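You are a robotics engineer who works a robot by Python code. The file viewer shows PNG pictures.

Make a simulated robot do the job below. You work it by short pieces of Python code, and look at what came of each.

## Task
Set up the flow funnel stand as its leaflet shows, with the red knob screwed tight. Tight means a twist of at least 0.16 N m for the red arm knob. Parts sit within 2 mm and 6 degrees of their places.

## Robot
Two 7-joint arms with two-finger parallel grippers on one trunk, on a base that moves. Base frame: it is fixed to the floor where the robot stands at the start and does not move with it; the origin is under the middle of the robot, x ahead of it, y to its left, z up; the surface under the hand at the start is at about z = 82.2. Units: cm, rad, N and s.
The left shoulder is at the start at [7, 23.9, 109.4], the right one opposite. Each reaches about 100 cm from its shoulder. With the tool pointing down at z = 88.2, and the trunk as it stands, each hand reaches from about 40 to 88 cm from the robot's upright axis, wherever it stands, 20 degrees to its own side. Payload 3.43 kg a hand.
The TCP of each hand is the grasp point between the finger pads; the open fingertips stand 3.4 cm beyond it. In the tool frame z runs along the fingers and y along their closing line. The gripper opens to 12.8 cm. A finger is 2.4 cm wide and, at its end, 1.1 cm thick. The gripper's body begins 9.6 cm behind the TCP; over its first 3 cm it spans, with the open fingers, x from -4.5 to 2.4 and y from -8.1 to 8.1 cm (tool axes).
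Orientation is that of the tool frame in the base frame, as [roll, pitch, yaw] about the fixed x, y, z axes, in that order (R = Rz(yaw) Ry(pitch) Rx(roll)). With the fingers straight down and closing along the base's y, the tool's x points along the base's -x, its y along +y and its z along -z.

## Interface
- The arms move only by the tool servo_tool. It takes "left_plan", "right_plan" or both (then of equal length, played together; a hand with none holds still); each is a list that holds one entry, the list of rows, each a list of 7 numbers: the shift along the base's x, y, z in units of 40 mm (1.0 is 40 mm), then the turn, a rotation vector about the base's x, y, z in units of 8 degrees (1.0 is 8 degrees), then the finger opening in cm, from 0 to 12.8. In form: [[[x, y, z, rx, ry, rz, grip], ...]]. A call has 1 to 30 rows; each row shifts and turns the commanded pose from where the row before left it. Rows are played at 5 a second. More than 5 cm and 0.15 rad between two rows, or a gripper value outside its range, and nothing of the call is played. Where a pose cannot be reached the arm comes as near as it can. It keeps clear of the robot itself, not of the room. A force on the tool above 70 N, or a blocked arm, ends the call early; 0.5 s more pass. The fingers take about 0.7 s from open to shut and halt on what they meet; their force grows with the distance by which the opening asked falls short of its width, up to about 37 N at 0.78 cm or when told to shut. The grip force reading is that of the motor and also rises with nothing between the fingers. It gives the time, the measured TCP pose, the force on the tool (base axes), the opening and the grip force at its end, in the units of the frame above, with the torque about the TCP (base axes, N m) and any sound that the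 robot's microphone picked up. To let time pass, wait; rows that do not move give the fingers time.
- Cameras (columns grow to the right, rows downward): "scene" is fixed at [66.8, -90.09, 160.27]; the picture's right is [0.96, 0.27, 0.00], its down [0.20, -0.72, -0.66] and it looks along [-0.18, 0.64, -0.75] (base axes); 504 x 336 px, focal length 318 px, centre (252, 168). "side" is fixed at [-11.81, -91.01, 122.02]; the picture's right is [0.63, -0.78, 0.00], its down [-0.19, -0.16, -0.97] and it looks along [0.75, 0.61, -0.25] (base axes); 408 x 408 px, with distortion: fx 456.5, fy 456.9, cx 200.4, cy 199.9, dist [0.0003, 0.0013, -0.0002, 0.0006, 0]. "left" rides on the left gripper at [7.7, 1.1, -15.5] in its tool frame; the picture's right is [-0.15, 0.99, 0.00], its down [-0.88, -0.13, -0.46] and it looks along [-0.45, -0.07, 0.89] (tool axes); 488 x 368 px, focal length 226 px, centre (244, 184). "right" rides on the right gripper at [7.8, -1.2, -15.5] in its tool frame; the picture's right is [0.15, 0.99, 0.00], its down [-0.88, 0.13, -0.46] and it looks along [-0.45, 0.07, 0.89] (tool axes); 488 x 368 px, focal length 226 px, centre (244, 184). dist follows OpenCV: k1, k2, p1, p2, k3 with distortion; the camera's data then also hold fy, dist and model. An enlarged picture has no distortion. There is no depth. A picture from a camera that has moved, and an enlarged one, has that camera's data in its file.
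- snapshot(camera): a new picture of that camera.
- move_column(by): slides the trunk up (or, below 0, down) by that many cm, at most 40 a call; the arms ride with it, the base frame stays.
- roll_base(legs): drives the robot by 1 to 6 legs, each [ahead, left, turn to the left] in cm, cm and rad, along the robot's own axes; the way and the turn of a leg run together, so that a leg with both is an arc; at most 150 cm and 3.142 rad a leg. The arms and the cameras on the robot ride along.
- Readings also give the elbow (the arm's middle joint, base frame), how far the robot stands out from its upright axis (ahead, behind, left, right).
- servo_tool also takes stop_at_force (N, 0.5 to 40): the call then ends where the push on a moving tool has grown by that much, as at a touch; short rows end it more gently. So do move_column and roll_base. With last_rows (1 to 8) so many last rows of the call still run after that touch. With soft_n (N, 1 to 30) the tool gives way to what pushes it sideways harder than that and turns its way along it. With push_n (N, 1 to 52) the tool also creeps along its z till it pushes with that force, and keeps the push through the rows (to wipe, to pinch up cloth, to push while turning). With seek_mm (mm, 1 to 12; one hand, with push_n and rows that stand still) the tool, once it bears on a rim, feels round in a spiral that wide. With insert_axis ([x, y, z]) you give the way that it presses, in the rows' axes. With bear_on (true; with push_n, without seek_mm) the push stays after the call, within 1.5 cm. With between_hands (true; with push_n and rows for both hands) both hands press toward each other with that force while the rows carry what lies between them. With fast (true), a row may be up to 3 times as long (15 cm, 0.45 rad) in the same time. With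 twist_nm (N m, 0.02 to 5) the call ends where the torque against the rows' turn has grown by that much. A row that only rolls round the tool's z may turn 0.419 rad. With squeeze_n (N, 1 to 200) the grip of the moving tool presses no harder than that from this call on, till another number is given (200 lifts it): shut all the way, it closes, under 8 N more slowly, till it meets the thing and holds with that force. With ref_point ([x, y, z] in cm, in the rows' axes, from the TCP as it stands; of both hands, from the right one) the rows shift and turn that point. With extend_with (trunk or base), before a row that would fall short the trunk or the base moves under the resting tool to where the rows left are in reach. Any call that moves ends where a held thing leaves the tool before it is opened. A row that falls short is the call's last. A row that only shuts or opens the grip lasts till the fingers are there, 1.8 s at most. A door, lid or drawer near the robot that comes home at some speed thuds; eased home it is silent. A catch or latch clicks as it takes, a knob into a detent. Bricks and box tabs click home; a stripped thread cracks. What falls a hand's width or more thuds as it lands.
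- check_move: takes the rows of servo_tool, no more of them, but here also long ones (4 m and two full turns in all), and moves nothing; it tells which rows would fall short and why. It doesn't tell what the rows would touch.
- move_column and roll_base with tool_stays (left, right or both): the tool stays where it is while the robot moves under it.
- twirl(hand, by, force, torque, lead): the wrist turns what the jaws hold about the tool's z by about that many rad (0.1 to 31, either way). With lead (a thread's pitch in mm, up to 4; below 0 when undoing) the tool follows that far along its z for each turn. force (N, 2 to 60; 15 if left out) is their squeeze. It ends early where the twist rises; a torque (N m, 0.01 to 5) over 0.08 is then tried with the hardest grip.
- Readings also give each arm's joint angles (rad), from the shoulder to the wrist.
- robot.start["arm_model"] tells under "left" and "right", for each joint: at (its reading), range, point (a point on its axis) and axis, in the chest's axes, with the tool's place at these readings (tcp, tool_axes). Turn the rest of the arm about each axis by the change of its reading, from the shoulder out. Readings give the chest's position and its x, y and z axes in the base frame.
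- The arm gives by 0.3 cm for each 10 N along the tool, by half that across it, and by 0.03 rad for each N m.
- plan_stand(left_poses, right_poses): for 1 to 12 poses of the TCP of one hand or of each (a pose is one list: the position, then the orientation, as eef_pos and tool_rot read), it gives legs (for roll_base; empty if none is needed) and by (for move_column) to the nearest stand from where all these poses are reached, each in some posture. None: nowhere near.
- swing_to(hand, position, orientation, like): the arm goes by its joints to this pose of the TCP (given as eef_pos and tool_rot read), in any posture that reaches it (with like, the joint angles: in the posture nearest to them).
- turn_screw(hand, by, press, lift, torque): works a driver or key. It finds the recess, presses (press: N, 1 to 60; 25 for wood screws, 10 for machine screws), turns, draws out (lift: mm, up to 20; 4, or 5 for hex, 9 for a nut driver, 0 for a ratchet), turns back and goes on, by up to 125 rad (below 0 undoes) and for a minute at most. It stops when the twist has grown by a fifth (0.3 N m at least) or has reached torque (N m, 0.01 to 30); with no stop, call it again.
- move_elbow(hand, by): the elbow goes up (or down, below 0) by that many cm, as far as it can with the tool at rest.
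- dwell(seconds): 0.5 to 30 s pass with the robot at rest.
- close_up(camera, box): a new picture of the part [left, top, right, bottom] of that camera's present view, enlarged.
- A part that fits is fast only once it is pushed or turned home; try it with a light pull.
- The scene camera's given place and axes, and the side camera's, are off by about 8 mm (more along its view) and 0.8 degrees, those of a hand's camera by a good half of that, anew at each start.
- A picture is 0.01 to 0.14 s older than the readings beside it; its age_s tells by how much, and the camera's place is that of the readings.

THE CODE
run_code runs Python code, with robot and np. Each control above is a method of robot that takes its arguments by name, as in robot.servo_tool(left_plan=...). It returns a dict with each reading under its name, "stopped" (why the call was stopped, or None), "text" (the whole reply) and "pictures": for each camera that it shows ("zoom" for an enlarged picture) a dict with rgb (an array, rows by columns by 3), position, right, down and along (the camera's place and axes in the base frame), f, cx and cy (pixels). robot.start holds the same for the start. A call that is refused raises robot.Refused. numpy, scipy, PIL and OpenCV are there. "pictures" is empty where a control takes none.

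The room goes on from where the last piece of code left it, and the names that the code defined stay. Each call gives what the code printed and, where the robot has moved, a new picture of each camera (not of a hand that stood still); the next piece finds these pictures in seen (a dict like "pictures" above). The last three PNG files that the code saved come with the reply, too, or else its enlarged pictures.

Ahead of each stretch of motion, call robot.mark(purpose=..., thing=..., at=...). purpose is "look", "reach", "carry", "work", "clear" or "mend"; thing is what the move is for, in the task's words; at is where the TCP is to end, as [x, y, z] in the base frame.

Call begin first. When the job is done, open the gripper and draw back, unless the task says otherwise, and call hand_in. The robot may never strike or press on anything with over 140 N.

Request:
begin()

```text
The code runs in /workdir/runs/start0.
time_s: 0.0
left_eef_pos: [52.3, -0.91, 116.77]
left_tool_rot: [-3.141, 0.0, -3.14]
left_force: [-0.3, -0.4, -0.3]
left_moment: [-0.03, 0.0, -0.01]
left_opening: 12.81
left_grip_force: 0.0
left_joint angles: [1.991, 0.213, -1.29, 1.536, -1.147, 1.925, -1.679]
left_elbow: [45.51, 29.78, 127.48]
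right_eef_pos: [44.56, -40.65, 106.71]
right_tool_rot: [3.141, 0.0, 3.14]
right_force: [-0.8, 0.5, -0.5]
right_moment: [0.01, 0.0, 0.03]
right_opening: 12.8
right_grip_force: 0.0
right_joint angles: [-0.175, 2.251, 0.316, 2.058, 2.208, -1.34, 0.585]
right_elbow: [15.12, -56.59, 136.44]
trunk travel left (down, up): [-57.4, 36.6]
robot x, y, heading: [0.17, 0.2, 0.006]
stands out: [57.0, 29.9, 37.2, 65.6]
chest position: [0.32, -0.14, 109.33]
chest axes: [[1.0, 0.0, -0.0034], [0.0, 1.0, 0.0015], [0.0034, -0.0015, 1.0]]
at 0 s; pictures: scene, right, left, side
```

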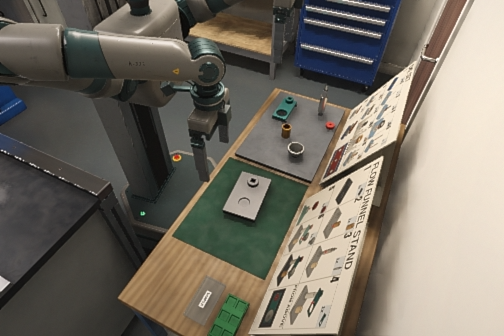

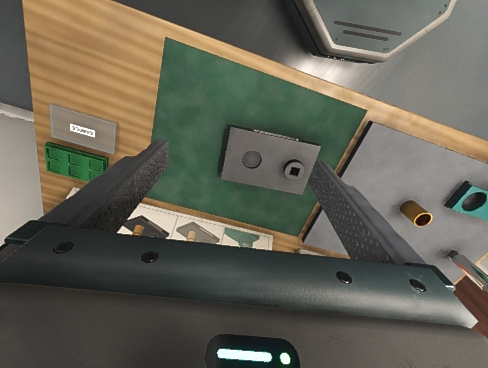

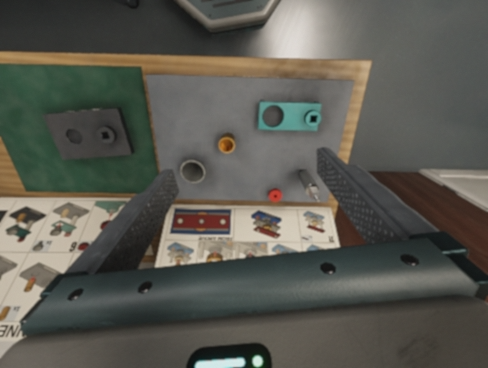

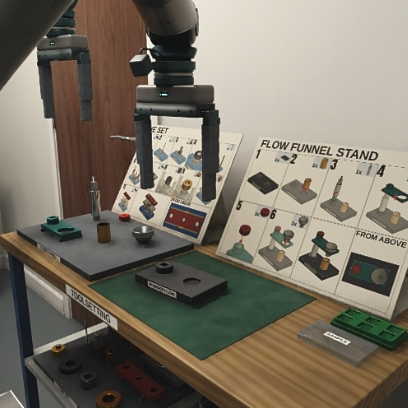

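```python
from PIL import Image
def save(p,name,scale=1):
    im=Image.fromarray(np.asarray(p['rgb']).astype(np.uint8))
    if scale!=1: im=im.resize((int(im.width*scale),int(im.height*scale)),Image.LANCZOS)
    im.save(name); return im.size
def cu(cam,box,name,scale=1):
    r=robot.close_up(camera=cam,box=box)
    p=r['pictures']['zoom']
    print(save(p,name,scale))
    return p
p=cu('side',[215,130,408,323],'a.png')
print({k:v for k,v in p.items() if k!='rgb'})
p=cu('scene',[240,150,400,336],'b.png')
print(robot.start.keys())
print(robot.start['arm_model'])
```

```text
(408, 408)
{'position': array([-11.81, -91.01, 122.02]), 'right': array([ 0.6278, -0.7784,  0.    ]), 'down': array([-0.1927, -0.1554, -0.9689]), 'along': array([ 0.7542,  0.6082, -0.2476]), 'f': 965.6, 'cx': -30.9, 'cy': 147.6, 'age_s': 0.083}
(504, 336)
dict_keys(['stopped', 'text', 'time_s', 'left_eef_pos', 'left_tool_rot', 'left_force', 'left_moment', 'left_opening', 'left_grip_force', 'left_joint angles', 'left_elbow', 'right_eef_pos', 'right_tool_rot', 'right_force', 'right_moment', 'right_opening', 'right_grip_force', 'right_joint angles', 'right_elbow', 'trunk travel left (down, up)', 'robot x, y, heading', 'stands out', 'chest position', 'chest axes', 'pictures', 'arm_model'])
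{'left': {'at': [1.99212, 0.21223, -1.2905, 1.53659, -1.14686, 1.9258, -1.6797], 'range': [[-1.15192, 2.96706], [-0.40143, 2.56563], [-2.56563, 2.56563], [0.03491, 2.51327], [-2.86234, 2.86234], [-2.00713, 2.00713], [-3.00197, 3.00197]], 'point': [[6.63, 16.49, 0.03], [6.63, 24.11, 0.02], [18.07, 26.82, 5.2], [45.01, 30.09, 18.37], [49.0, 20.86, 23.42], [51.3, -0.45, 31.44], [51.34, -0.47, 25.94]], 'axis': [[0.0, -1.0, 0.0015], [-0.4122, 0.0014, 0.9111], [-0.8907, -0.2113, -0.4026], [0.4492, -0.2717, -0.8511], [-0.1009, 0.9311, -0.3504], [0.9939, 0.1099, 0.0061], [-0.0064, 0.0023, 1.0]], 'slides': [False, False, False, False, False, False, False], 'tcp': [51.45, -0.51, 7.84], 'tool_axes': [[-1.0, -0.0013, -0.0064], [-0.0013, 1.0, -0.0024], [0.0064, -0.0023, -1.0]]}, 'right': {'at': [-0.17506, 2.25235, 0.31556, 2.05705, 2.20871, -1.33989, 0.58434], 'range': [[-1.15192, 2.96706], [-0.40143, 2.56563], [-2.56563, 2.56563], [0.03491, 2.51327], [-2.86234, 2.86234], [-2.00713, 2.00713], [-3.00197, 3.00197]], 'point': [[6.63, -16.16, 0.08], [6.63, -23.78, 0.09], [8.01, -33.75, 8.09], [14.43, -56.37, 26.98], [25.0, -52.54, 26.47], [43.64, -40.29, 21.33], [43.67, -40.3, 15.83]], 'axis': [[0.0, -1.0, 0.0015], [-0.9853, 0.0003, 0.1709], [0.1076, -0.7757, 0.6219], [-0.1797, 0.6, 0.7795], [0.8142, 0.5355, -0.2245], [0.5506, -0.8348, 0.0056], [0.0069, -0.0021, -1.0]], 'slides': [False, False, False, False, False, False, False], 'tcp': [43.8, -40.34, -2.27], 'tool_axes': [[-1.0, 0.0013, -0.0069], [0.0013, 1.0, -0.0021], [0.0069, -0.0021, -1.0]]}}
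at 0 s; pictures: a.png, b.png
```

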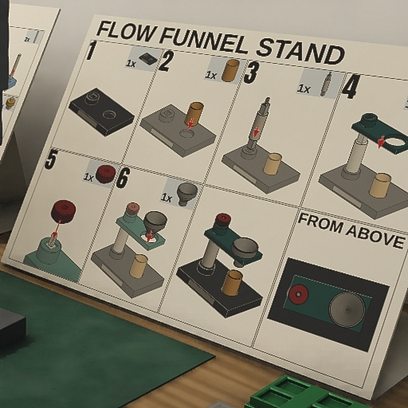

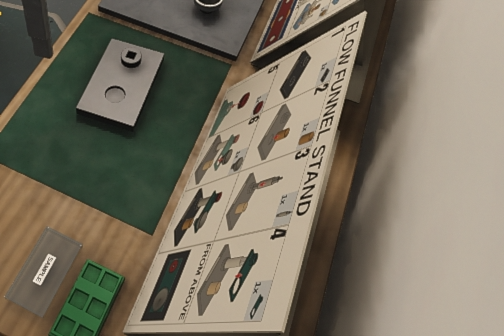

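```python
def multi(cam,boxes,name,scale=1.5,cols=2):
    ims=[];ps=[]
    for b in boxes:
        p=robot.close_up(camera=cam,box=b)['pictures']['zoom']; ps.append(p)
        im=Image.fromarray(np.asarray(p['rgb']).astype(np.uint8))
        ims.append(im.resize((int(im.width*scale),int(im.height*scale)),Image.LANCZOS))
    w=max(i.width for i in ims);h=max(i.height for i in ims)
    rows=(len(ims)+cols-1)//cols
    out=Image.new('RGB',(w*cols,h*rows))
    for k,i in enumerate(ims): out.paste(i,((k%cols)*w,(k//cols)*h))
    out.save(name); return ps
multi('side',[[243,145,311,213],[275,150,343,218]],'a.png',2)
multi('side',[[305,155,375,225],[340,160,408,238]],'b.png',2)
multi('side',[[215,195,295,275],[255,205,345,295]],'c.png',2)
```

```text
at 0 s; pictures: a.png, b.png, c.png
```

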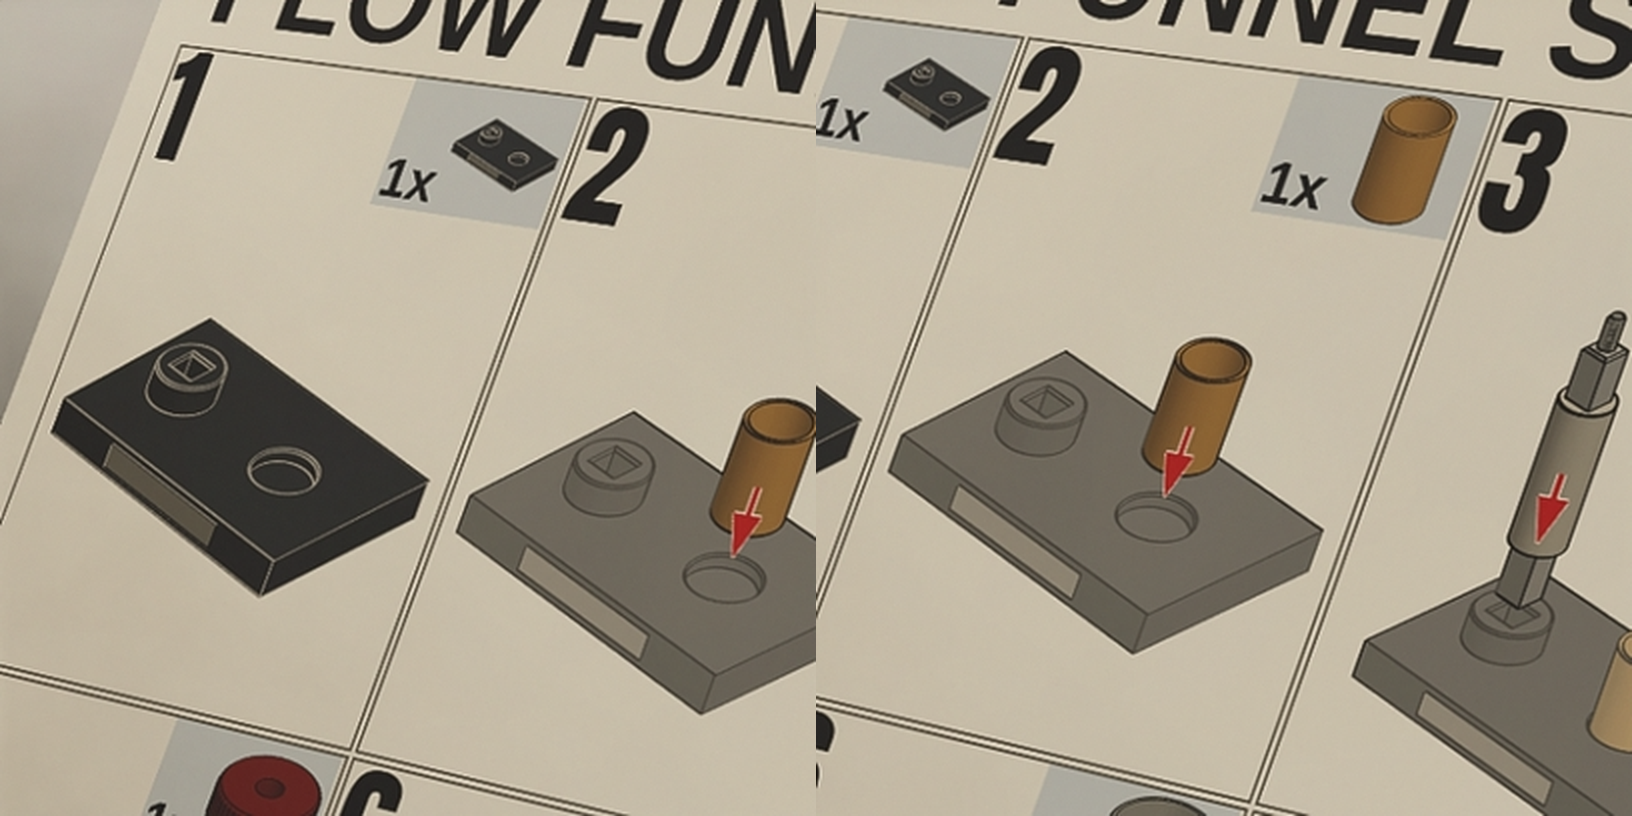

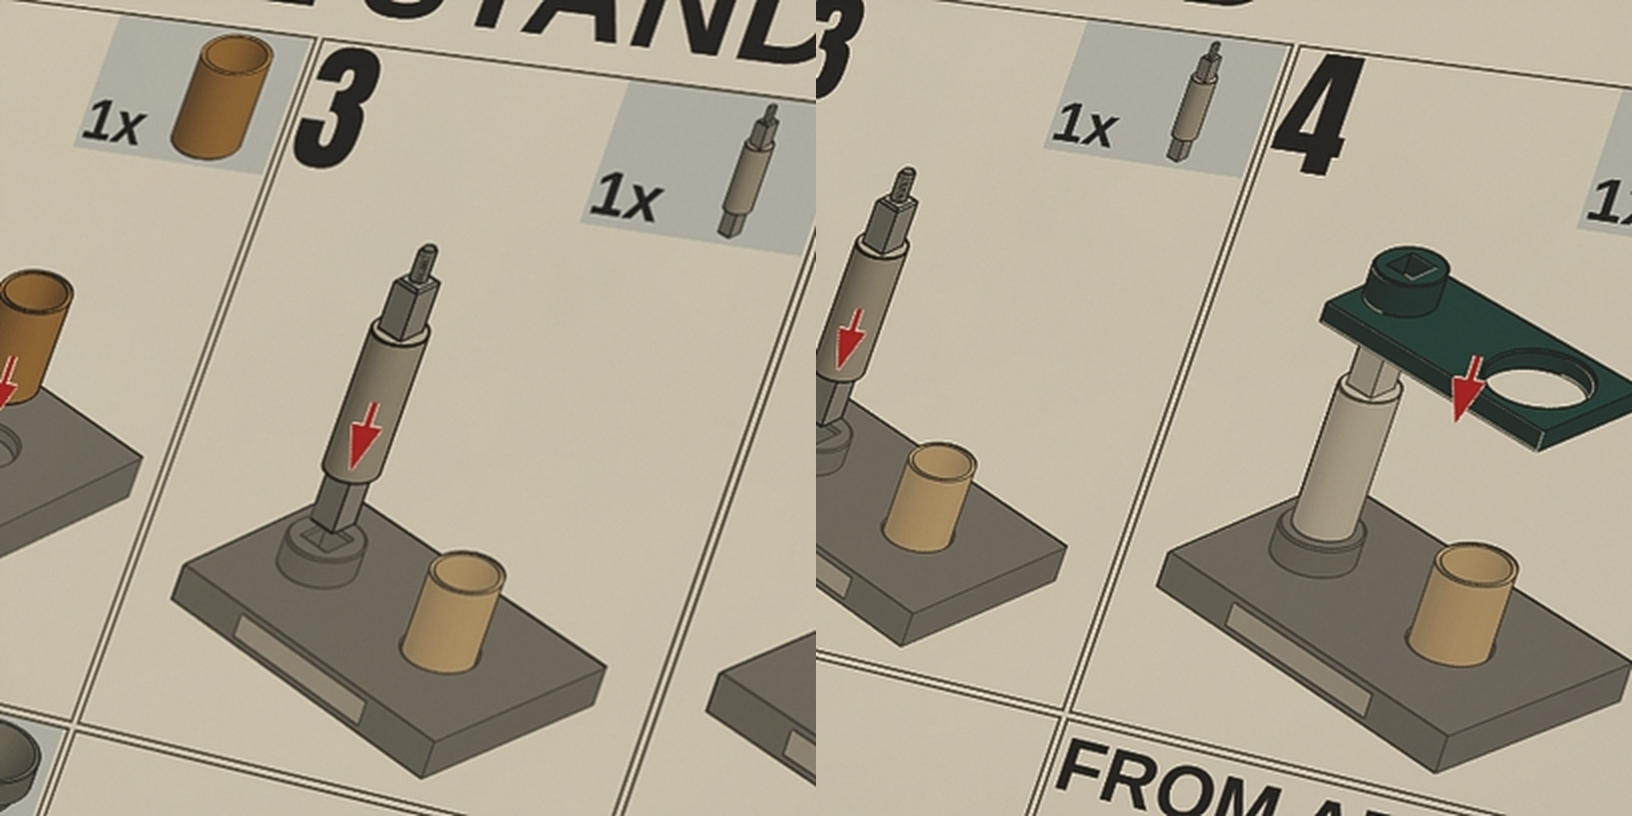

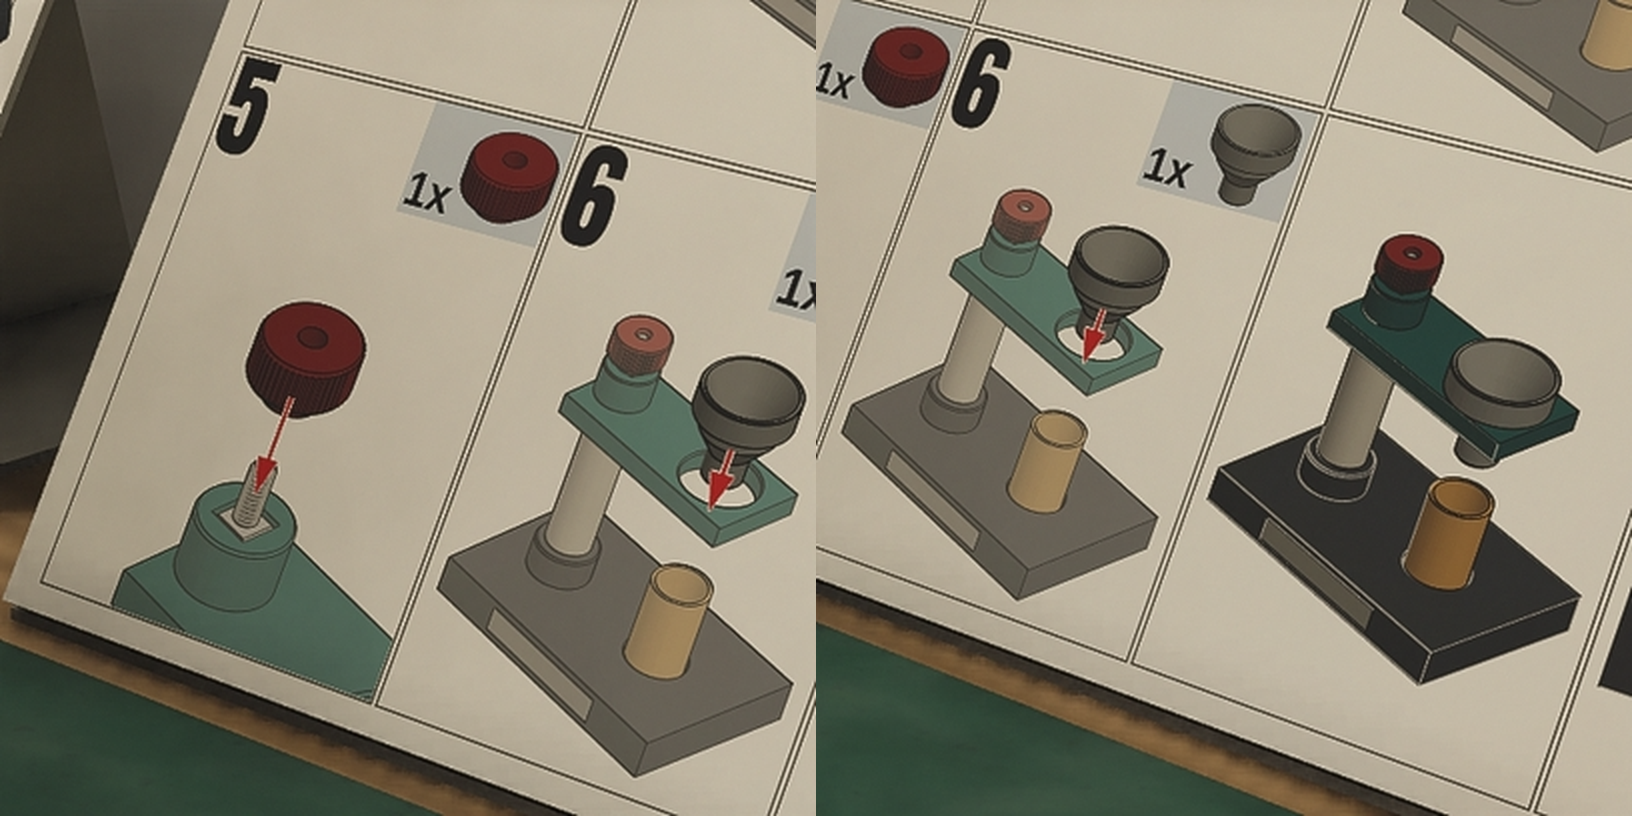

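```python
PS1=multi('side',[[30,170,115,255],[90,190,170,270],[130,235,235,340],[330,225,408,303]],'a.png',1.8)
PS2=multi('scene',[[258,80,348,140],[262,115,346,171],[205,165,295,225]],'b.png',1.6)
PS3=multi('left',[[245,85,335,153],[250,150,340,218],[170,125,260,193],[40,95,140,170]],'c.png',1.6)
```

```text
at 0 s; pictures: a.png, b.png, c.png
```

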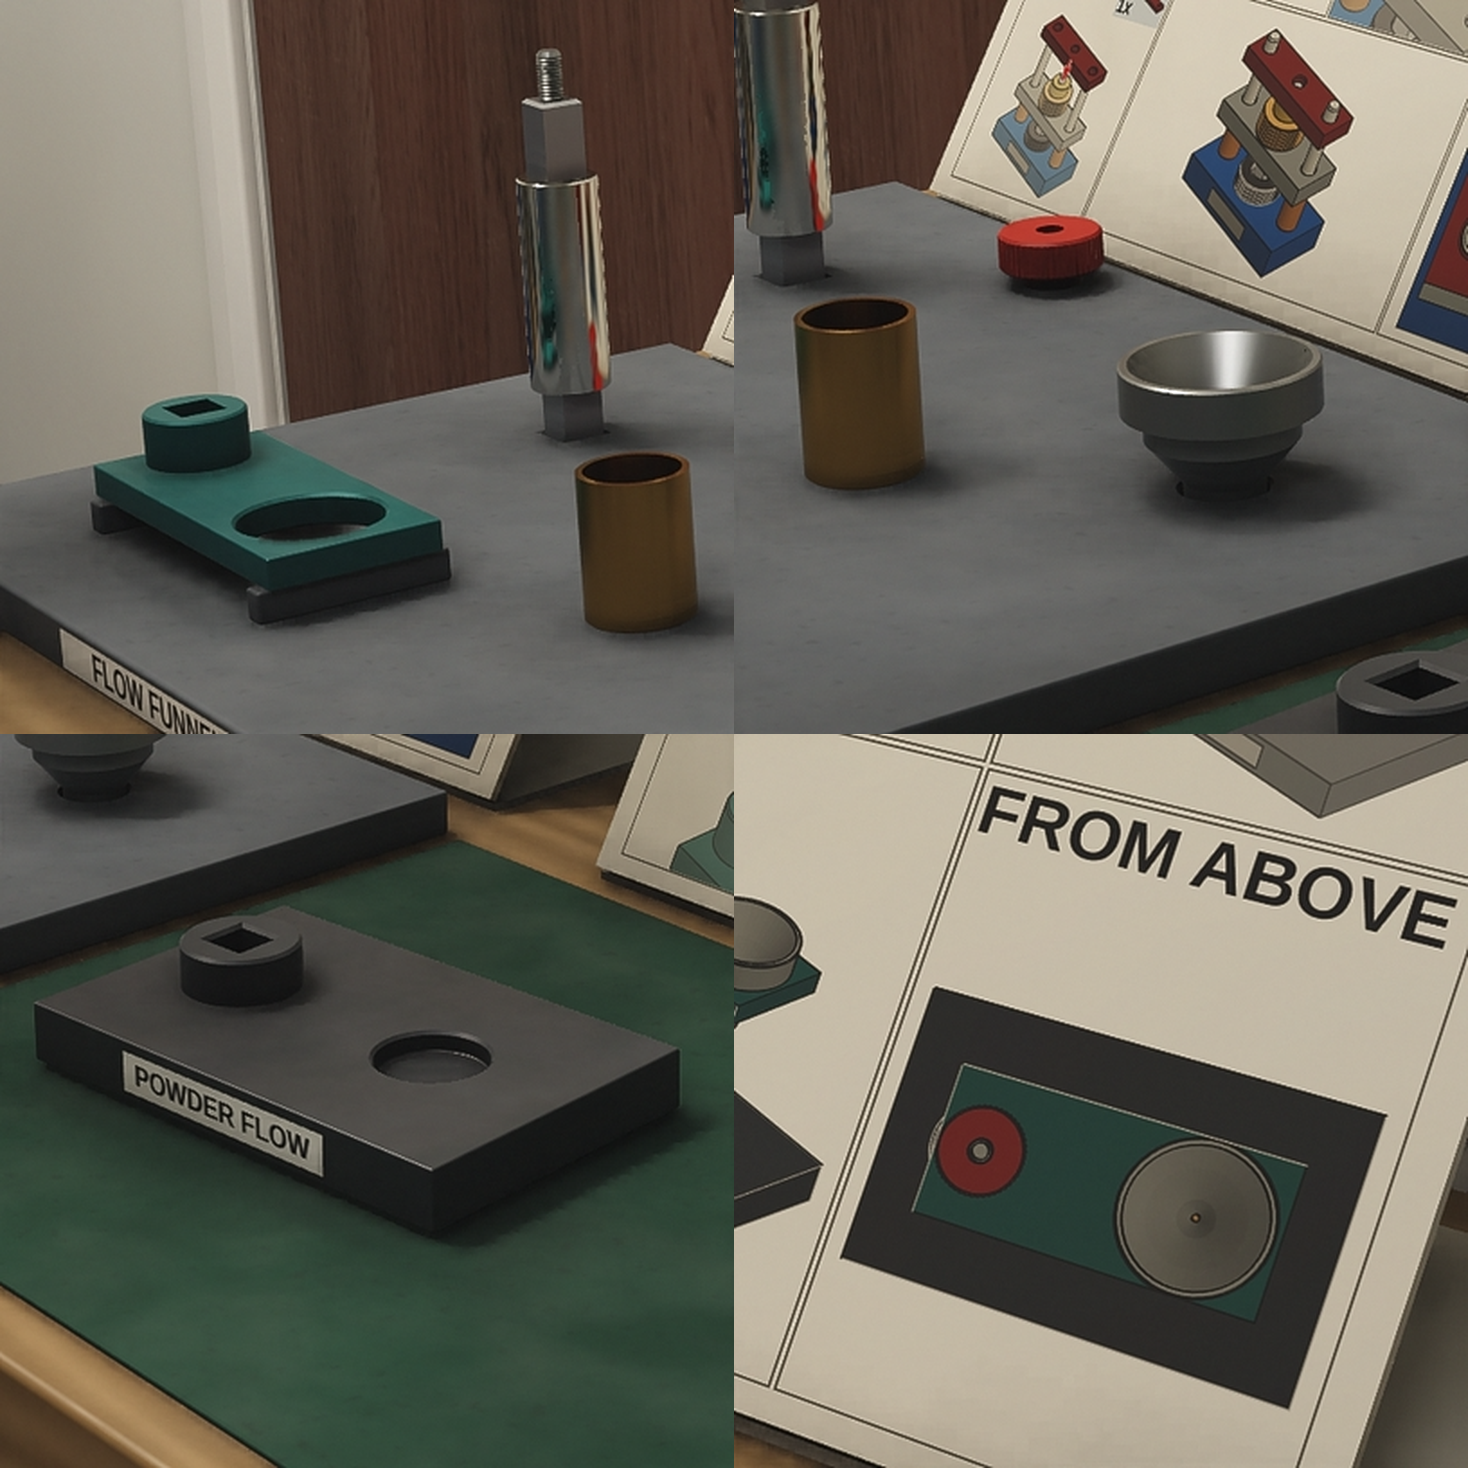

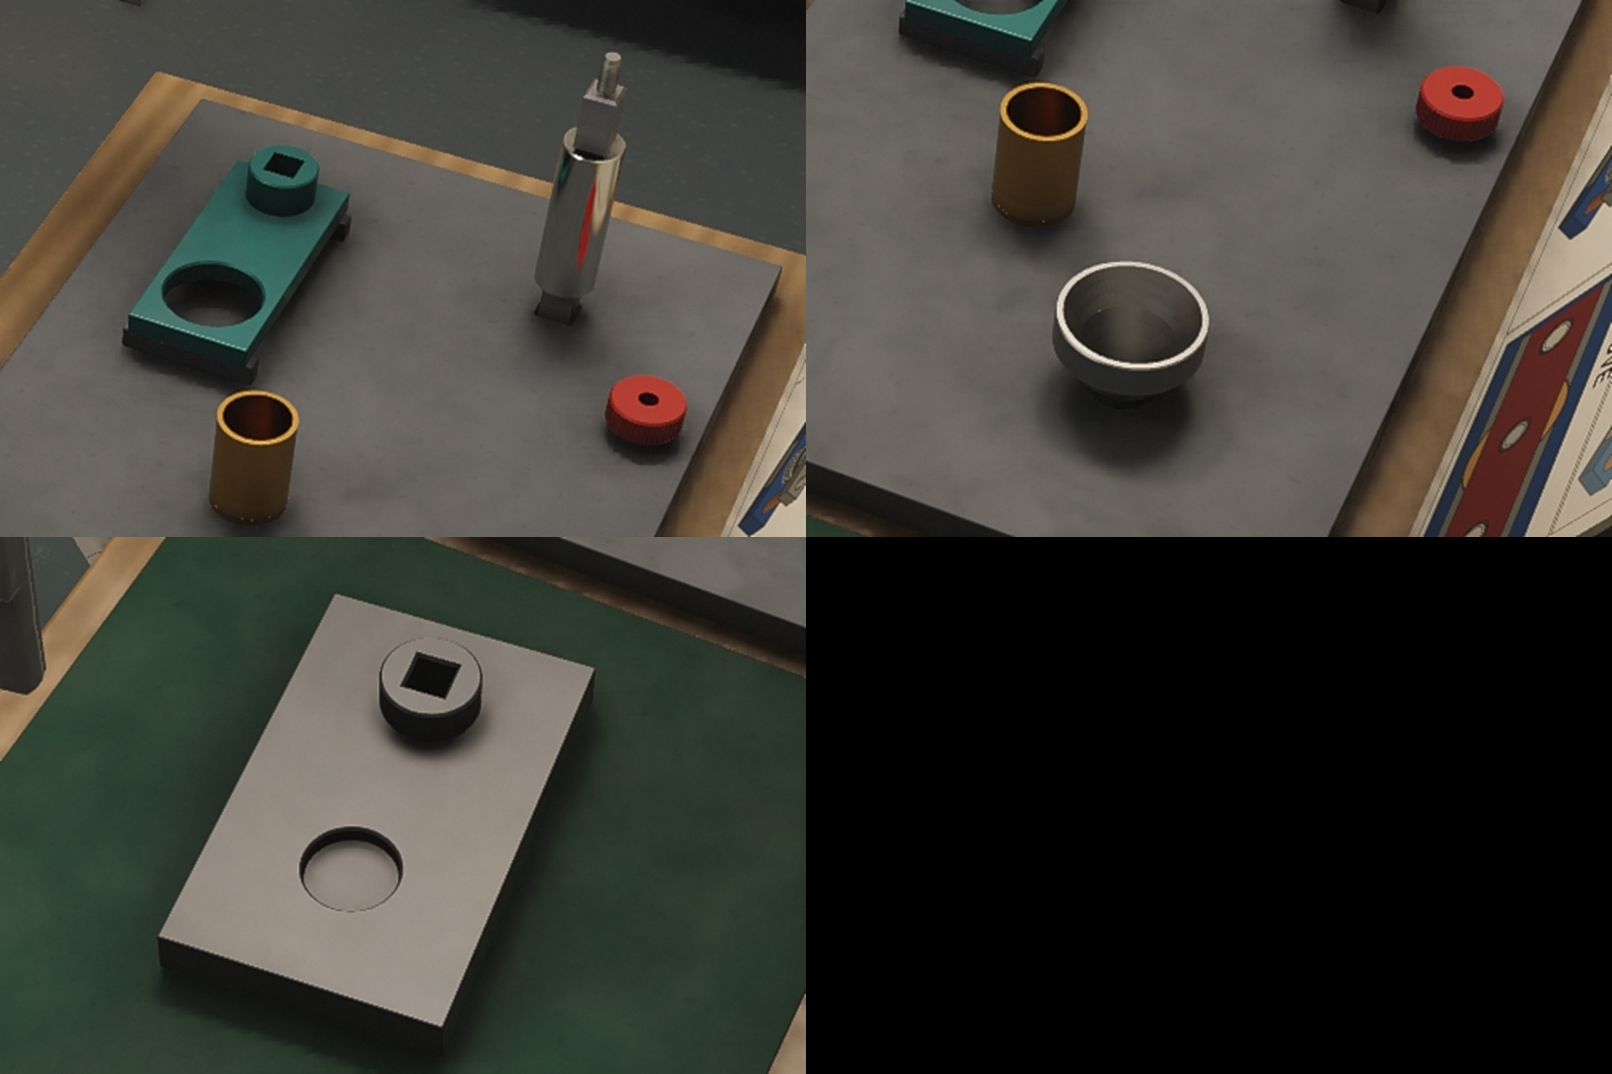

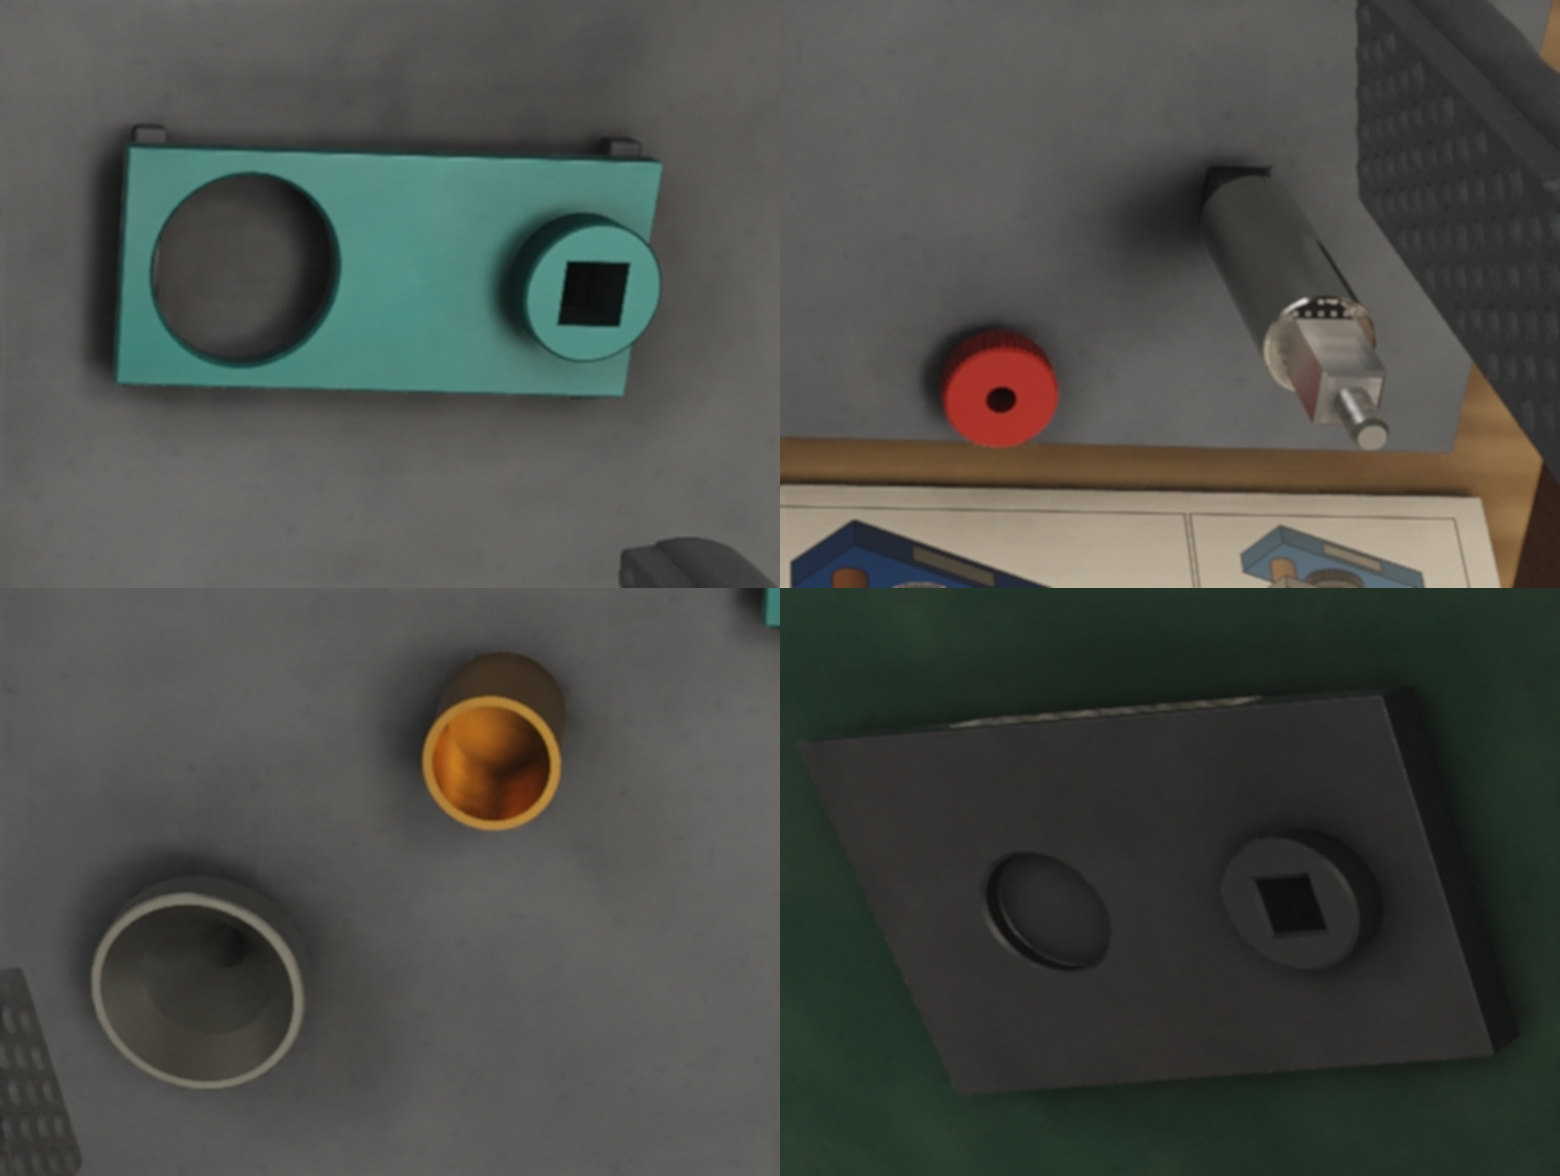

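```python
PS4=multi('right',[[210,112,330,202],[388,170,488,245],[388,215,488,290]],'a.png',1.6)
for nm,PS in (('side',PS1),('scene',PS2),('left',PS3),('right',PS4)):
    for p in PS: print(nm,{k:(np.round(v,4).tolist() if k!='rgb' else v.shape) for k,v in p.items()})
for k,p in robot.start['pictures'].items(): print(k,{k:(v if k!='rgb' else v.shape) for k,v in p.items()})
```

```text
side {'position': [-11.81, -91.01, 122.02], 'right': [0.6278, -0.7784, 0.0], 'down': [-0.1927, -0.1554, -0.9689], 'along': [0.7542, 0.6082, -0.2476], 'f': 2188.5, 'cx': 817.5, 'cy': 143.4, 'age_s': 0.083, 'rgb': (408, 408, 3)}
side {'position': [-11.81, -91.01, 122.02], 'right': [0.6278, -0.7784, 0.0], 'down': [-0.1927, -0.1554, -0.9689], 'along': [0.7542, 0.6082, -0.2476], 'f': 2328.0, 'cx': 563.1, 'cy': 50.4, 'age_s': 0.083, 'rgb': (408, 408, 3)}
side {'position': [-11.81, -91.01, 122.02], 'right': [0.6278, -0.7784, 0.0], 'down': [-0.1927, -0.1554, -0.9689], 'along': [0.7542, 0.6082, -0.2476], 'f': 1772.4, 'cx': 273.5, 'cy': -136.1, 'age_s': 0.083, 'rgb': (408, 408, 3)}
side {'position': [-11.81, -91.01, 122.02], 'right': [0.6278, -0.7784, 0.0], 'down': [-0.1927, -0.1554, -0.9689], 'along': [0.7542, 0.6082, -0.2476], 'f': 2389.4, 'cx': -677.9, 'cy': -131.3, 'age_s': 0.083, 'rgb': (408, 408, 3)}
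scene {'position': [66.8, -90.09, 160.27], 'right': [0.9622, 0.2724, 0.0], 'down': [0.2041, -0.721, -0.6622], 'along': [-0.1804, 0.6372, -0.7493], 'f': 1779.9, 'cx': -33.6, 'cy': 492.8, 'age_s': 0.071, 'rgb': (336, 504, 3)}
scene {'position': [66.8, -90.09, 160.27], 'right': [0.9622, 0.2724, 0.0], 'down': [0.2041, -0.721, -0.6622], 'along': [-0.1804, 0.6372, -0.7493], 'f': 1907.0, 'cx': -60.0, 'cy': 318.0, 'age_s': 0.071, 'rgb': (336, 504, 3)}
scene {'position': [66.8, -90.09, 160.27], 'right': [0.9622, 0.2724, 0.0], 'down': [0.2041, -0.721, -0.6622], 'along': [-0.1804, 0.6372, -0.7493], 'f': 1779.9, 'cx': 263.2, 'cy': 16.8, 'age_s': 0.071, 'rgb': (336, 504, 3)}
left {'position': [44.63, 0.51, 132.44], 'right': [0.1436, 0.9896, 0.0018], 'down': [0.8807, -0.1285, 0.4558], 'along': [0.4513, -0.0639, -0.8901], 'f': 1223.5, 'cx': -4.9, 'cy': 535.8, 'age_s': 0.033, 'rgb': (368, 488, 3)}
left {'position': [44.63, 0.51, 132.44], 'right': [0.1436, 0.9896, 0.0018], 'down': [0.8807, -0.1285, 0.4558], 'along': [0.4513, -0.0639, -0.8901], 'f': 1223.5, 'cx': -32.0, 'cy': 184.0, 'age_s': 0.033, 'rgb': (368, 488, 3)}
left {'position': [44.63, 0.51, 132.44], 'right': [0.1436, 0.9896, 0.0018], 'down': [0.8807, -0.1285, 0.4558], 'along': [0.4513, -0.0639, -0.8901], 'f': 1223.5, 'cx': 400.9, 'cy': 319.3, 'age_s': 0.033, 'rgb': (368, 488, 3)}
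left {'position': [44.63, 0.51, 132.44], 'right': [0.1436, 0.9896, 0.0018], 'down': [0.8807, -0.1285, 0.4558], 'along': [0.4513, -0.0639, -0.8901], 'f': 1103.3, 'cx': 995.5, 'cy': 435.3, 'age_s': 0.033, 'rgb': (368, 488, 3)}
right {'position': [36.83, -41.79, 122.2], 'right': [-0.1455, 0.9893, 0.0014], 'down': [0.8808, 0.1289, 0.4557], 'along': [0.4506, 0.0676, -0.8902], 'f': 919.4, 'cx': 138.3, 'cy': 293.8, 'age_s': 0.026, 'rgb': (368, 488, 3)}
right {'position': [36.83, -41.79, 122.2], 'right': [-0.1455, 0.9893, 0.0014], 'down': [0.8808, 0.1289, 0.4557], 'along': [0.4506, 0.0676, -0.8902], 'f': 1103.3, 'cx': -702.7, 'cy': 69.3, 'age_s': 0.026, 'rgb': (368, 488, 3)}
right {'position': [36.83, -41.79, 122.2], 'right': [-0.1455, 0.9893, 0.0014], 'down': [0.8808, 0.1289, 0.4557], 'along': [0.4506, 0.0676, -0.8902], 'f': 1103.3, 'cx': -702.7, 'cy': -150.3, 'age_s': 0.026, 'rgb': (368, 488, 3)}
scene {'position': array([ 66.8 , -90.09, 160.27]), 'right': array([0.9622, 0.2724, 0.    ]), 'down': array([ 0.2041, -0.721 , -0.6622]), 'along': array([-0.1804,  0.6372, -0.7493]), 'f': 317.8, 'cx': 252.0, 'cy': 168.0, 'age_s': 0.071, 'rgb': (336, 504, 3)}
right {'position': array([ 36.83, -41.79, 122.2 ]), 'right': array([-0.1455,  0.9893,  0.0014]), 'down': array([0.8808, 0.1289, 0.4557]), 'along': array([ 0.4506,  0.0676, -0.8902]), 'f': 226.1, 'cx': 244.0, 'cy': 184.0, 'age_s': 0.026, 'rgb': (368, 488, 3)}
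left {'position': array([ 44.63,   0.51, 132.44]), 'right': array([0.1436, 0.9896, 0.0018]), 'down': array([ 0.8807, -0.1285,  0.4558]), 'along': array([ 0.4513, -0.0639, -0.8901]), 'f': 226.1, 'cx': 244.0, 'cy': 184.0, 'age_s': 0.033, 'rgb': (368, 488, 3)}
side {'position': array([-11.81, -91.01, 122.02]), 'right': array([ 0.6278, -0.7784,  0.    ]), 'down': array([-0.1927, -0.1554, -0.9689]), 'along': array([ 0.7542,  0.6082, -0.2476]), 'f': 456.5, 'cx': 200.4, 'cy': 199.9, 'fy': 456.9, 'dist': array([ 0.0003,  0.0013, -0.0002,  0.0006,  0.    ]), 'model': 'radial', 'age_s': 0.083, 'rgb': (408, 408, 3)}
at 0 s; pictures: a.png
```

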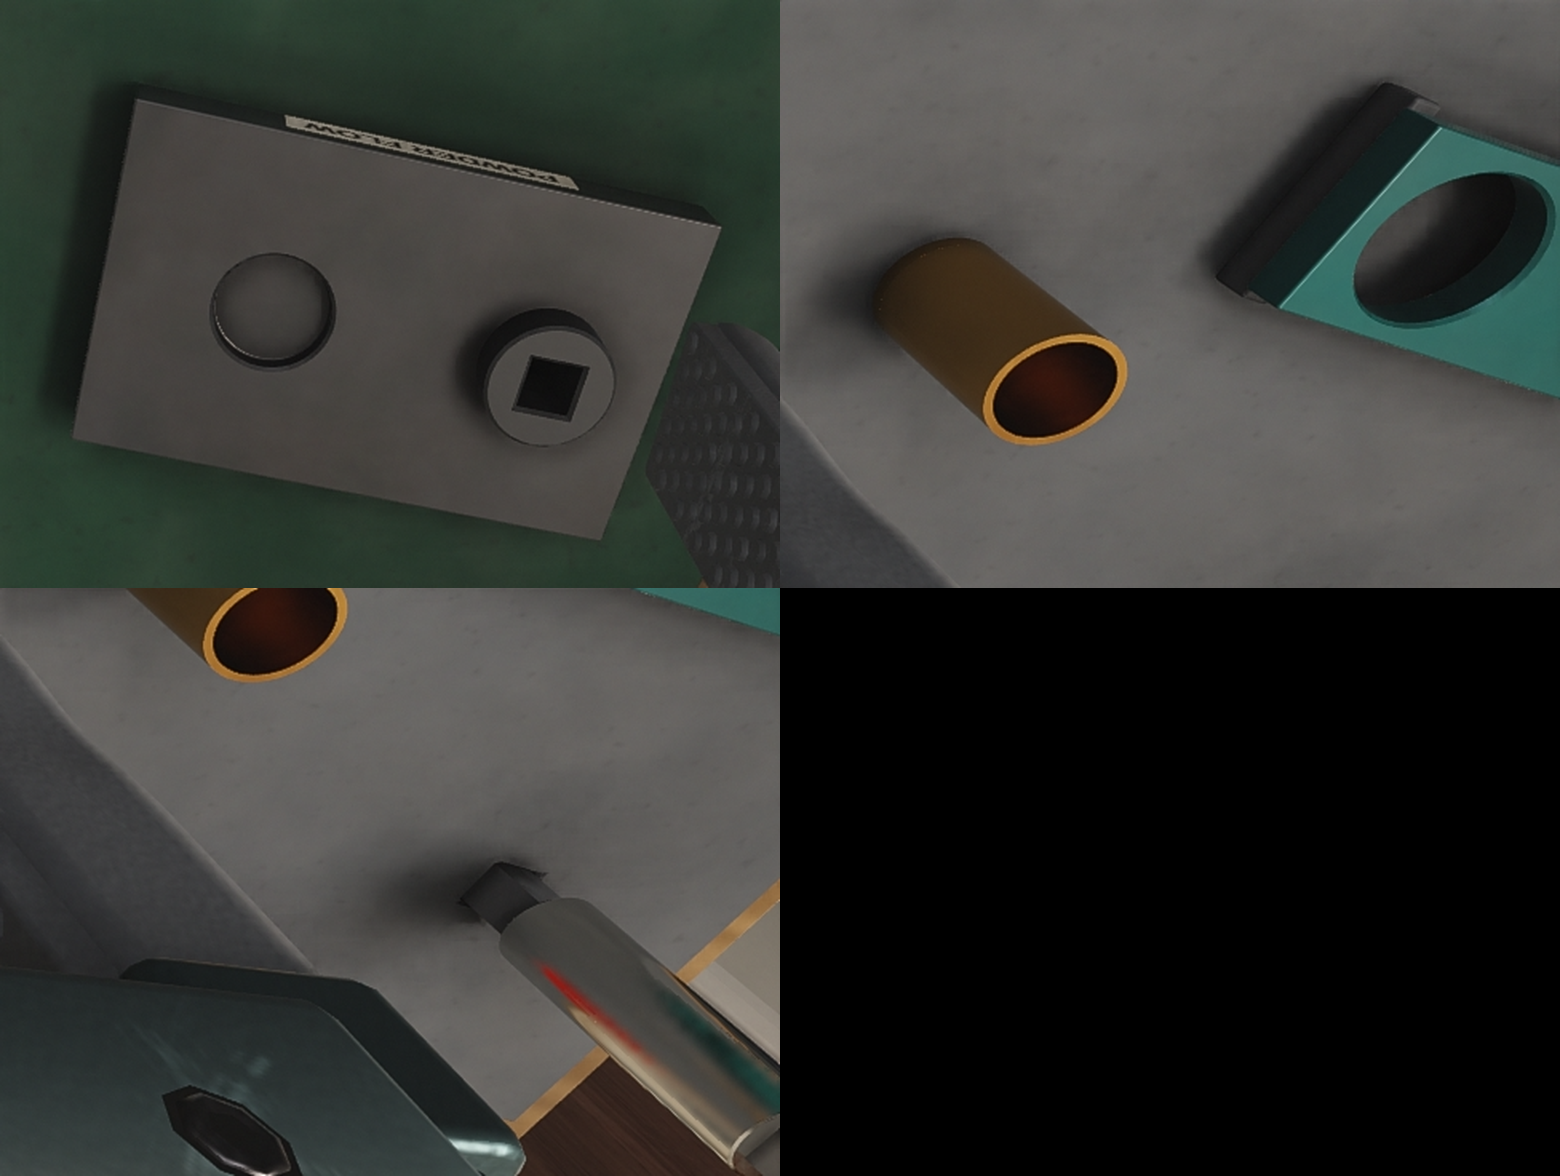

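```python
from scipy.optimize import least_squares
from scipy.spatial.transform import Rotation as Rot
def camR(p):
    R=np.array([p['right'],p['down'],p['along']],float).T
    U,S,Vt=np.linalg.svd(R); return U@Vt
def Rtool(rpy): return Rot.from_euler('xyz',rpy).as_matrix()
S0=robot.start
def tag(ps,cam,st):
    for p in ps:
        p['cam']=cam
        if cam in('left','right'):
            p['tcp']=np.array(st[cam+'_eef_pos']);p['rot']=np.array(st[cam+'_tool_rot'])
tag(PS1,'side',S0);tag(PS2,'scene',S0);tag(PS3,'left',S0);tag(PS4,'right',S0)
OBS=[]
def add(PS,scale,items,cols=2):
    h,w=PS[0]['rgb'].shape[:2]; W=int(w*scale);H=int(h*scale)
    for n,(u,v) in items:
        k=int(v//H)*cols+int(u//W)
        OBS.append((n,PS[k],((u%W)+.5)*w/W,((v%H)+.5)*h/H))
add(PS1,1.8,[('a_np',(93,464)),('a_nm',(270,560)),('a_fm',(441,520)),('a_boss',(195,408)),('tip',(548,50)),('cup',(632,467)),('a_hole',(309,518)),('cup',(855,314)),('knob',(1050,229)),('fun',(1219,361)),('p_np',(35,1005)),('p_nm',(433,1170)),('p_fm',(680,1049)),('p_boss',(240,938)),('p_rec',(431,1056))])
add(PS2,1.6,[('a_np',(238,161)),('a_nm',(129,316)),('a_fm',(245,351)),('a_fp',(350,193)),('a_boss',(284,165)),('a_hole',(213,294)),('tip',(613,57)),('cup',(258,417)),('knob',(648,399)),('cup',(1044,111)),('knob',(1463,92)),('fun',(1133,315)),('p_np',(336,594)),('p_fp',(595,668)),('p_fm',(443,1026)),('p_nm',(159,936)),('p_boss',(431,675)),('p_rec',(351,869))])
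add(PS3,1.6,[('a_nm',(129,147)),('a_np',(662,162)),('a_fp',(624,395)),('a_fm',(118,382)),('a_boss',(594,293)),('a_hole',(245,269)),('knob',(1001,399)),('tip',(1372,436)),('cup',(492,763)),('fun',(198,990)),('p_nm',(799,743)),('p_np',(1382,695)),('p_fp',(1492,1053)),('p_fm',(958,1093)),('p_boss',(1290,904)),('p_rec',(1045,911))])
add(PS4,1.6,[('p_nm',(136,98)),('p_np',(721,227)),('p_fp',(601,541)),('p_fm',(73,438)),('p_boss',(550,388)),('p_rec',(273,312)),('cup',(1055,389)),('a_nm',(1441,128)),('a_fm',(1280,307)),('a_hole',(1453,249))])
CAMS=['scene','side','left','right']
CAL={c:np.zeros(6) for c in CAMS}   # errors in the camera's own frame
def pose(p,cal=None):
    cal=CAL if cal is None else cal
    e=cal[p['cam']]; R=camR(p)
    return np.array(p['position'])+R@e[:3], R@Rot.from_rotvec(e[3:]).as_matrix()
def proj(p,X,cal=None):
    c,R=pose(p,cal); q=(np.asarray(X)-c)@R
    return np.stack([p['cx']+p['f']*q[...,0]/q[...,2],p['cy']+p['f']*q[...,1]/q[...,2]],-1)
def ray(p,u,v,cal=None):
    c,R=pose(p,cal); d=R@np.array([(u-p['cx'])/p['f'],(v-p['cy'])/p['f'],1]); return c,d/np.linalg.norm(d)
def atz(p,u,v,z):
    c,d=ray(p,u,v); return c+d*(z-c[2])/d[2]
def tri(obs):
    A=np.zeros((3,3));b=np.zeros(3)
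    for p,u,v in obs:
        c,d=ray(p,u,v);M=np.eye(3)-np.outer(d,d);A+=M;b+=M@c
    return np.linalg.solve(A,b)
def BA(show=True):
    names=sorted({o[0] for o in OBS})
    X0=np.array([tri([o[1:] for o in OBS if o[0]==n]) for n in names])
    def un(x):
        return {c:x[6*i:6*i+6] for i,c in enumerate(CAMS)},{n:x[24+3*i:27+3*i] for i,n in enumerate(names)}
    def res(x):
        cal,P=un(x); r=[]
        for n,p,u,v in OBS: r+=list((proj(p,P[n],cal)-[u,v])/0.8)
        for c in CAMS:
            s=1 if c in('scene','side') else .55
            r+=list(cal[c][:3]/(np.array([.5,.5,.8])*s))+list(cal[c][3:]/(0.009*s))
        for g in (['p_np','p_nm','p_fm','p_fp','p_rec'],['a_np','a_nm','a_fm','a_fp','a_hole']):
            z=np.array([P[n][2] for n in g]); r+=list((z-z.mean())/.02)
        return np.array(r)
    s=least_squares(res,np.r_[np.concatenate([CAL[c] for c in CAMS]),X0.ravel()],loss='soft_l1')
    cal,P=un(s.x); cov=np.linalg.inv(s.jac.T@s.jac); sd=np.sqrt(np.diag(cov))
    CAL.update(cal)
    if show:
        print('rms',np.sqrt(np.mean(s.fun[:2*len(OBS)]**2))*.8)
        for i,c in enumerate(CAMS): print(c,np.round(cal[c],4),np.round(sd[6*i:6*i+6],3))
        for i,n in enumerate(names): print(n,np.round(P[n],2),np.round(sd[24+3*i:27+3*i],2))
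    return P
np.set_printoptions(suppress=True,linewidth=160)
P=BA()
for a,b in(('p_nm','p_np'),('p_fm','p_fp'),('p_rec','p_boss'),('a_nm','a_np'),('a_fm','a_fp'),('a_hole','a_boss'),('p_nm','p_fm'),('a_nm','a_fm')):
    d=P[b]-P[a]; print(a,b,np.round(np.linalg.norm(d[:2]),2),np.round(np.degrees(np.arctan2(d[1],d[0])),2))
```

```text
rms 0.3648491264228211
scene [ 0.9089 -0.0478 -2.4811  0.0044  0.0044 -0.0105] [0.443 0.336 0.699 0.003 0.004 0.003]
side [ 0.1273  0.2176  0.5285 -0.0047  0.0007  0.0108] [0.331 0.356 0.684 0.003 0.003 0.003]
left [-0.1637 -0.1582 -0.3035  0.0155 -0.0061  0.0013] [0.314 0.259 0.338 0.004 0.003 0.003]
right [ 0.1512 -0.0024  0.0842 -0.0016 -0.0026  0.0017] [0.24  0.227 0.314 0.004 0.003 0.003]
a_boss [54.41 12.57 87.1 ] [0.32 0.4  0.4 ]
a_fm [55.18  1.68 85.45] [0.31 0.34 0.4 ]
a_fp [57.3  13.7  85.45] [0.33 0.41 0.4 ]
a_hole [53.01  4.94 85.45] [0.31 0.36 0.4 ]
a_nm [49.94  2.57 85.46] [0.3  0.34 0.4 ]
a_np [52.04 14.59 85.46] [0.32 0.42 0.4 ]
cup [56.9  -5.16 87.9 ] [0.31 0.31 0.38]
fun [ 61.96 -13.74  86.93] [0.32 0.28 0.38]
knob [71.77  3.81 85.16] [0.39 0.37 0.41]
p_boss [ 51.74 -30.39  85.47] [0.28 0.25 0.38]
p_fm [ 55.81 -43.22  84.07] [0.3  0.28 0.39]
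p_fp [ 56.94 -27.29  84.08] [0.3  0.26 0.39]
p_nm [ 45.9  -42.52  84.07] [0.27 0.27 0.39]
p_np [ 47.04 -26.59  84.06] [0.27 0.25 0.39]
p_rec [ 51.15 -38.12  84.08] [0.28 0.26 0.39]
tip [67.36 10.78 96.37] [0.36 0.4  0.36]
p_nm p_np 15.98 85.91
p_fm p_fp 15.97 85.96
p_rec p_boss 7.75 85.68
a_nm a_np 12.2 80.1
a_fm a_fp 12.2 80.02
a_hole a_boss 7.76 79.65
p_nm p_fm 9.94 -4.02
a_nm a_fm 5.32 -9.67
at 0 s; pictures: none, as the robot has not moved
```

```python
PF1=multi('right',[[115,120,196,181],[290,140,371,201]],'a.png',1.6)
PF2=multi('side',[[125,140,193,208],[175,145,243,213],[32,70,100,138]],'b.png',1.8)
PF3=multi('scene',[[170,132,254,188]],'c.png',2)
tag(PF1,'right',S0);tag(PF2,'side',S0);tag(PF3,'scene',S0)
def fingerpts(st,h):
    R=Rtool(st[h+'_tool_rot']);t=np.array(st[h+'_eef_pos']);o=st[h+'_opening']/2
    return {(sx,sy,k):t+R@np.array([1.2*sx,sy*(o+1.1*k),3.4]) for sx in(1,-1) for sy in(1,-1) for k in(0,1)}
for PS,s,hs in((PF1,1.6,['right']),(PF2,1.8,['right','left']),(PF3,2,['right'])):
    for i,p in enumerate(PS):
        H,W=p['rgb'].shape[:2]
        for h in hs:
            for k,X in fingerpts(S0,h).items():
                uv=proj(p,X)
                if 0<uv[0]<W and 0<uv[1]<H: print(p['cam'],i,h,k,np.round(uv*s+[(i%2)*int(W*s),(i//2)*int(H*s)]))
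```

```text
right 0 right (1, -1, 0) [535. 216.]
right 0 right (1, -1, 1) [409. 198.]
right 0 right (-1, -1, 0) [536. 463.]
right 0 right (-1, -1, 1) [417. 447.]
right 1 right (1, 1, 0) [1027.  218.]
right 1 right (1, 1, 1) [1141.  234.]
right 1 right (-1, 1, 0) [956. 445.]
right 1 right (-1, 1, 1) [1065.  459.]
side 0 right (1, 1, 0) [215. 535.]
side 0 right (1, 1, 1) [168. 526.]
side 0 right (-1, 1, 0) [319. 508.]
side 0 right (-1, 1, 1) [272. 499.]
side 1 right (1, -1, 0) [1024.  600.]
side 1 right (1, -1, 1) [1083.  611.]
side 1 right (-1, -1, 0) [1123.  567.]
side 1 right (-1, -1, 1) [1182.  578.]
side 2 left (1, 1, 0) [ 168. 1263.]
side 2 left (1, 1, 1) [ 139. 1260.]
side 2 left (1, -1, 0) [ 534. 1289.]
side 2 left (1, -1, 1) [ 568. 1291.]
side 2 left (-1, 1, 0) [ 263. 1255.]
side 2 left (-1, 1, 1) [ 234. 1253.]
side 2 left (-1, -1, 0) [ 630. 1280.]
side 2 left (-1, -1, 1) [ 664. 1283.]
scene 0 right (1, 1, 0) [601. 118.]
scene 0 right (1, 1, 1) [617.  85.]
scene 0 right (1, -1, 0) [383. 539.]
scene 0 right (1, -1, 1) [362. 580.]
scene 0 right (-1, 1, 0) [703. 140.]
scene 0 right (-1, 1, 1) [719. 107.]
scene 0 right (-1, -1, 0) [494. 566.]
scene 0 right (-1, -1, 1) [474. 607.]
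at 0 s; pictures: a.png, b.png
```

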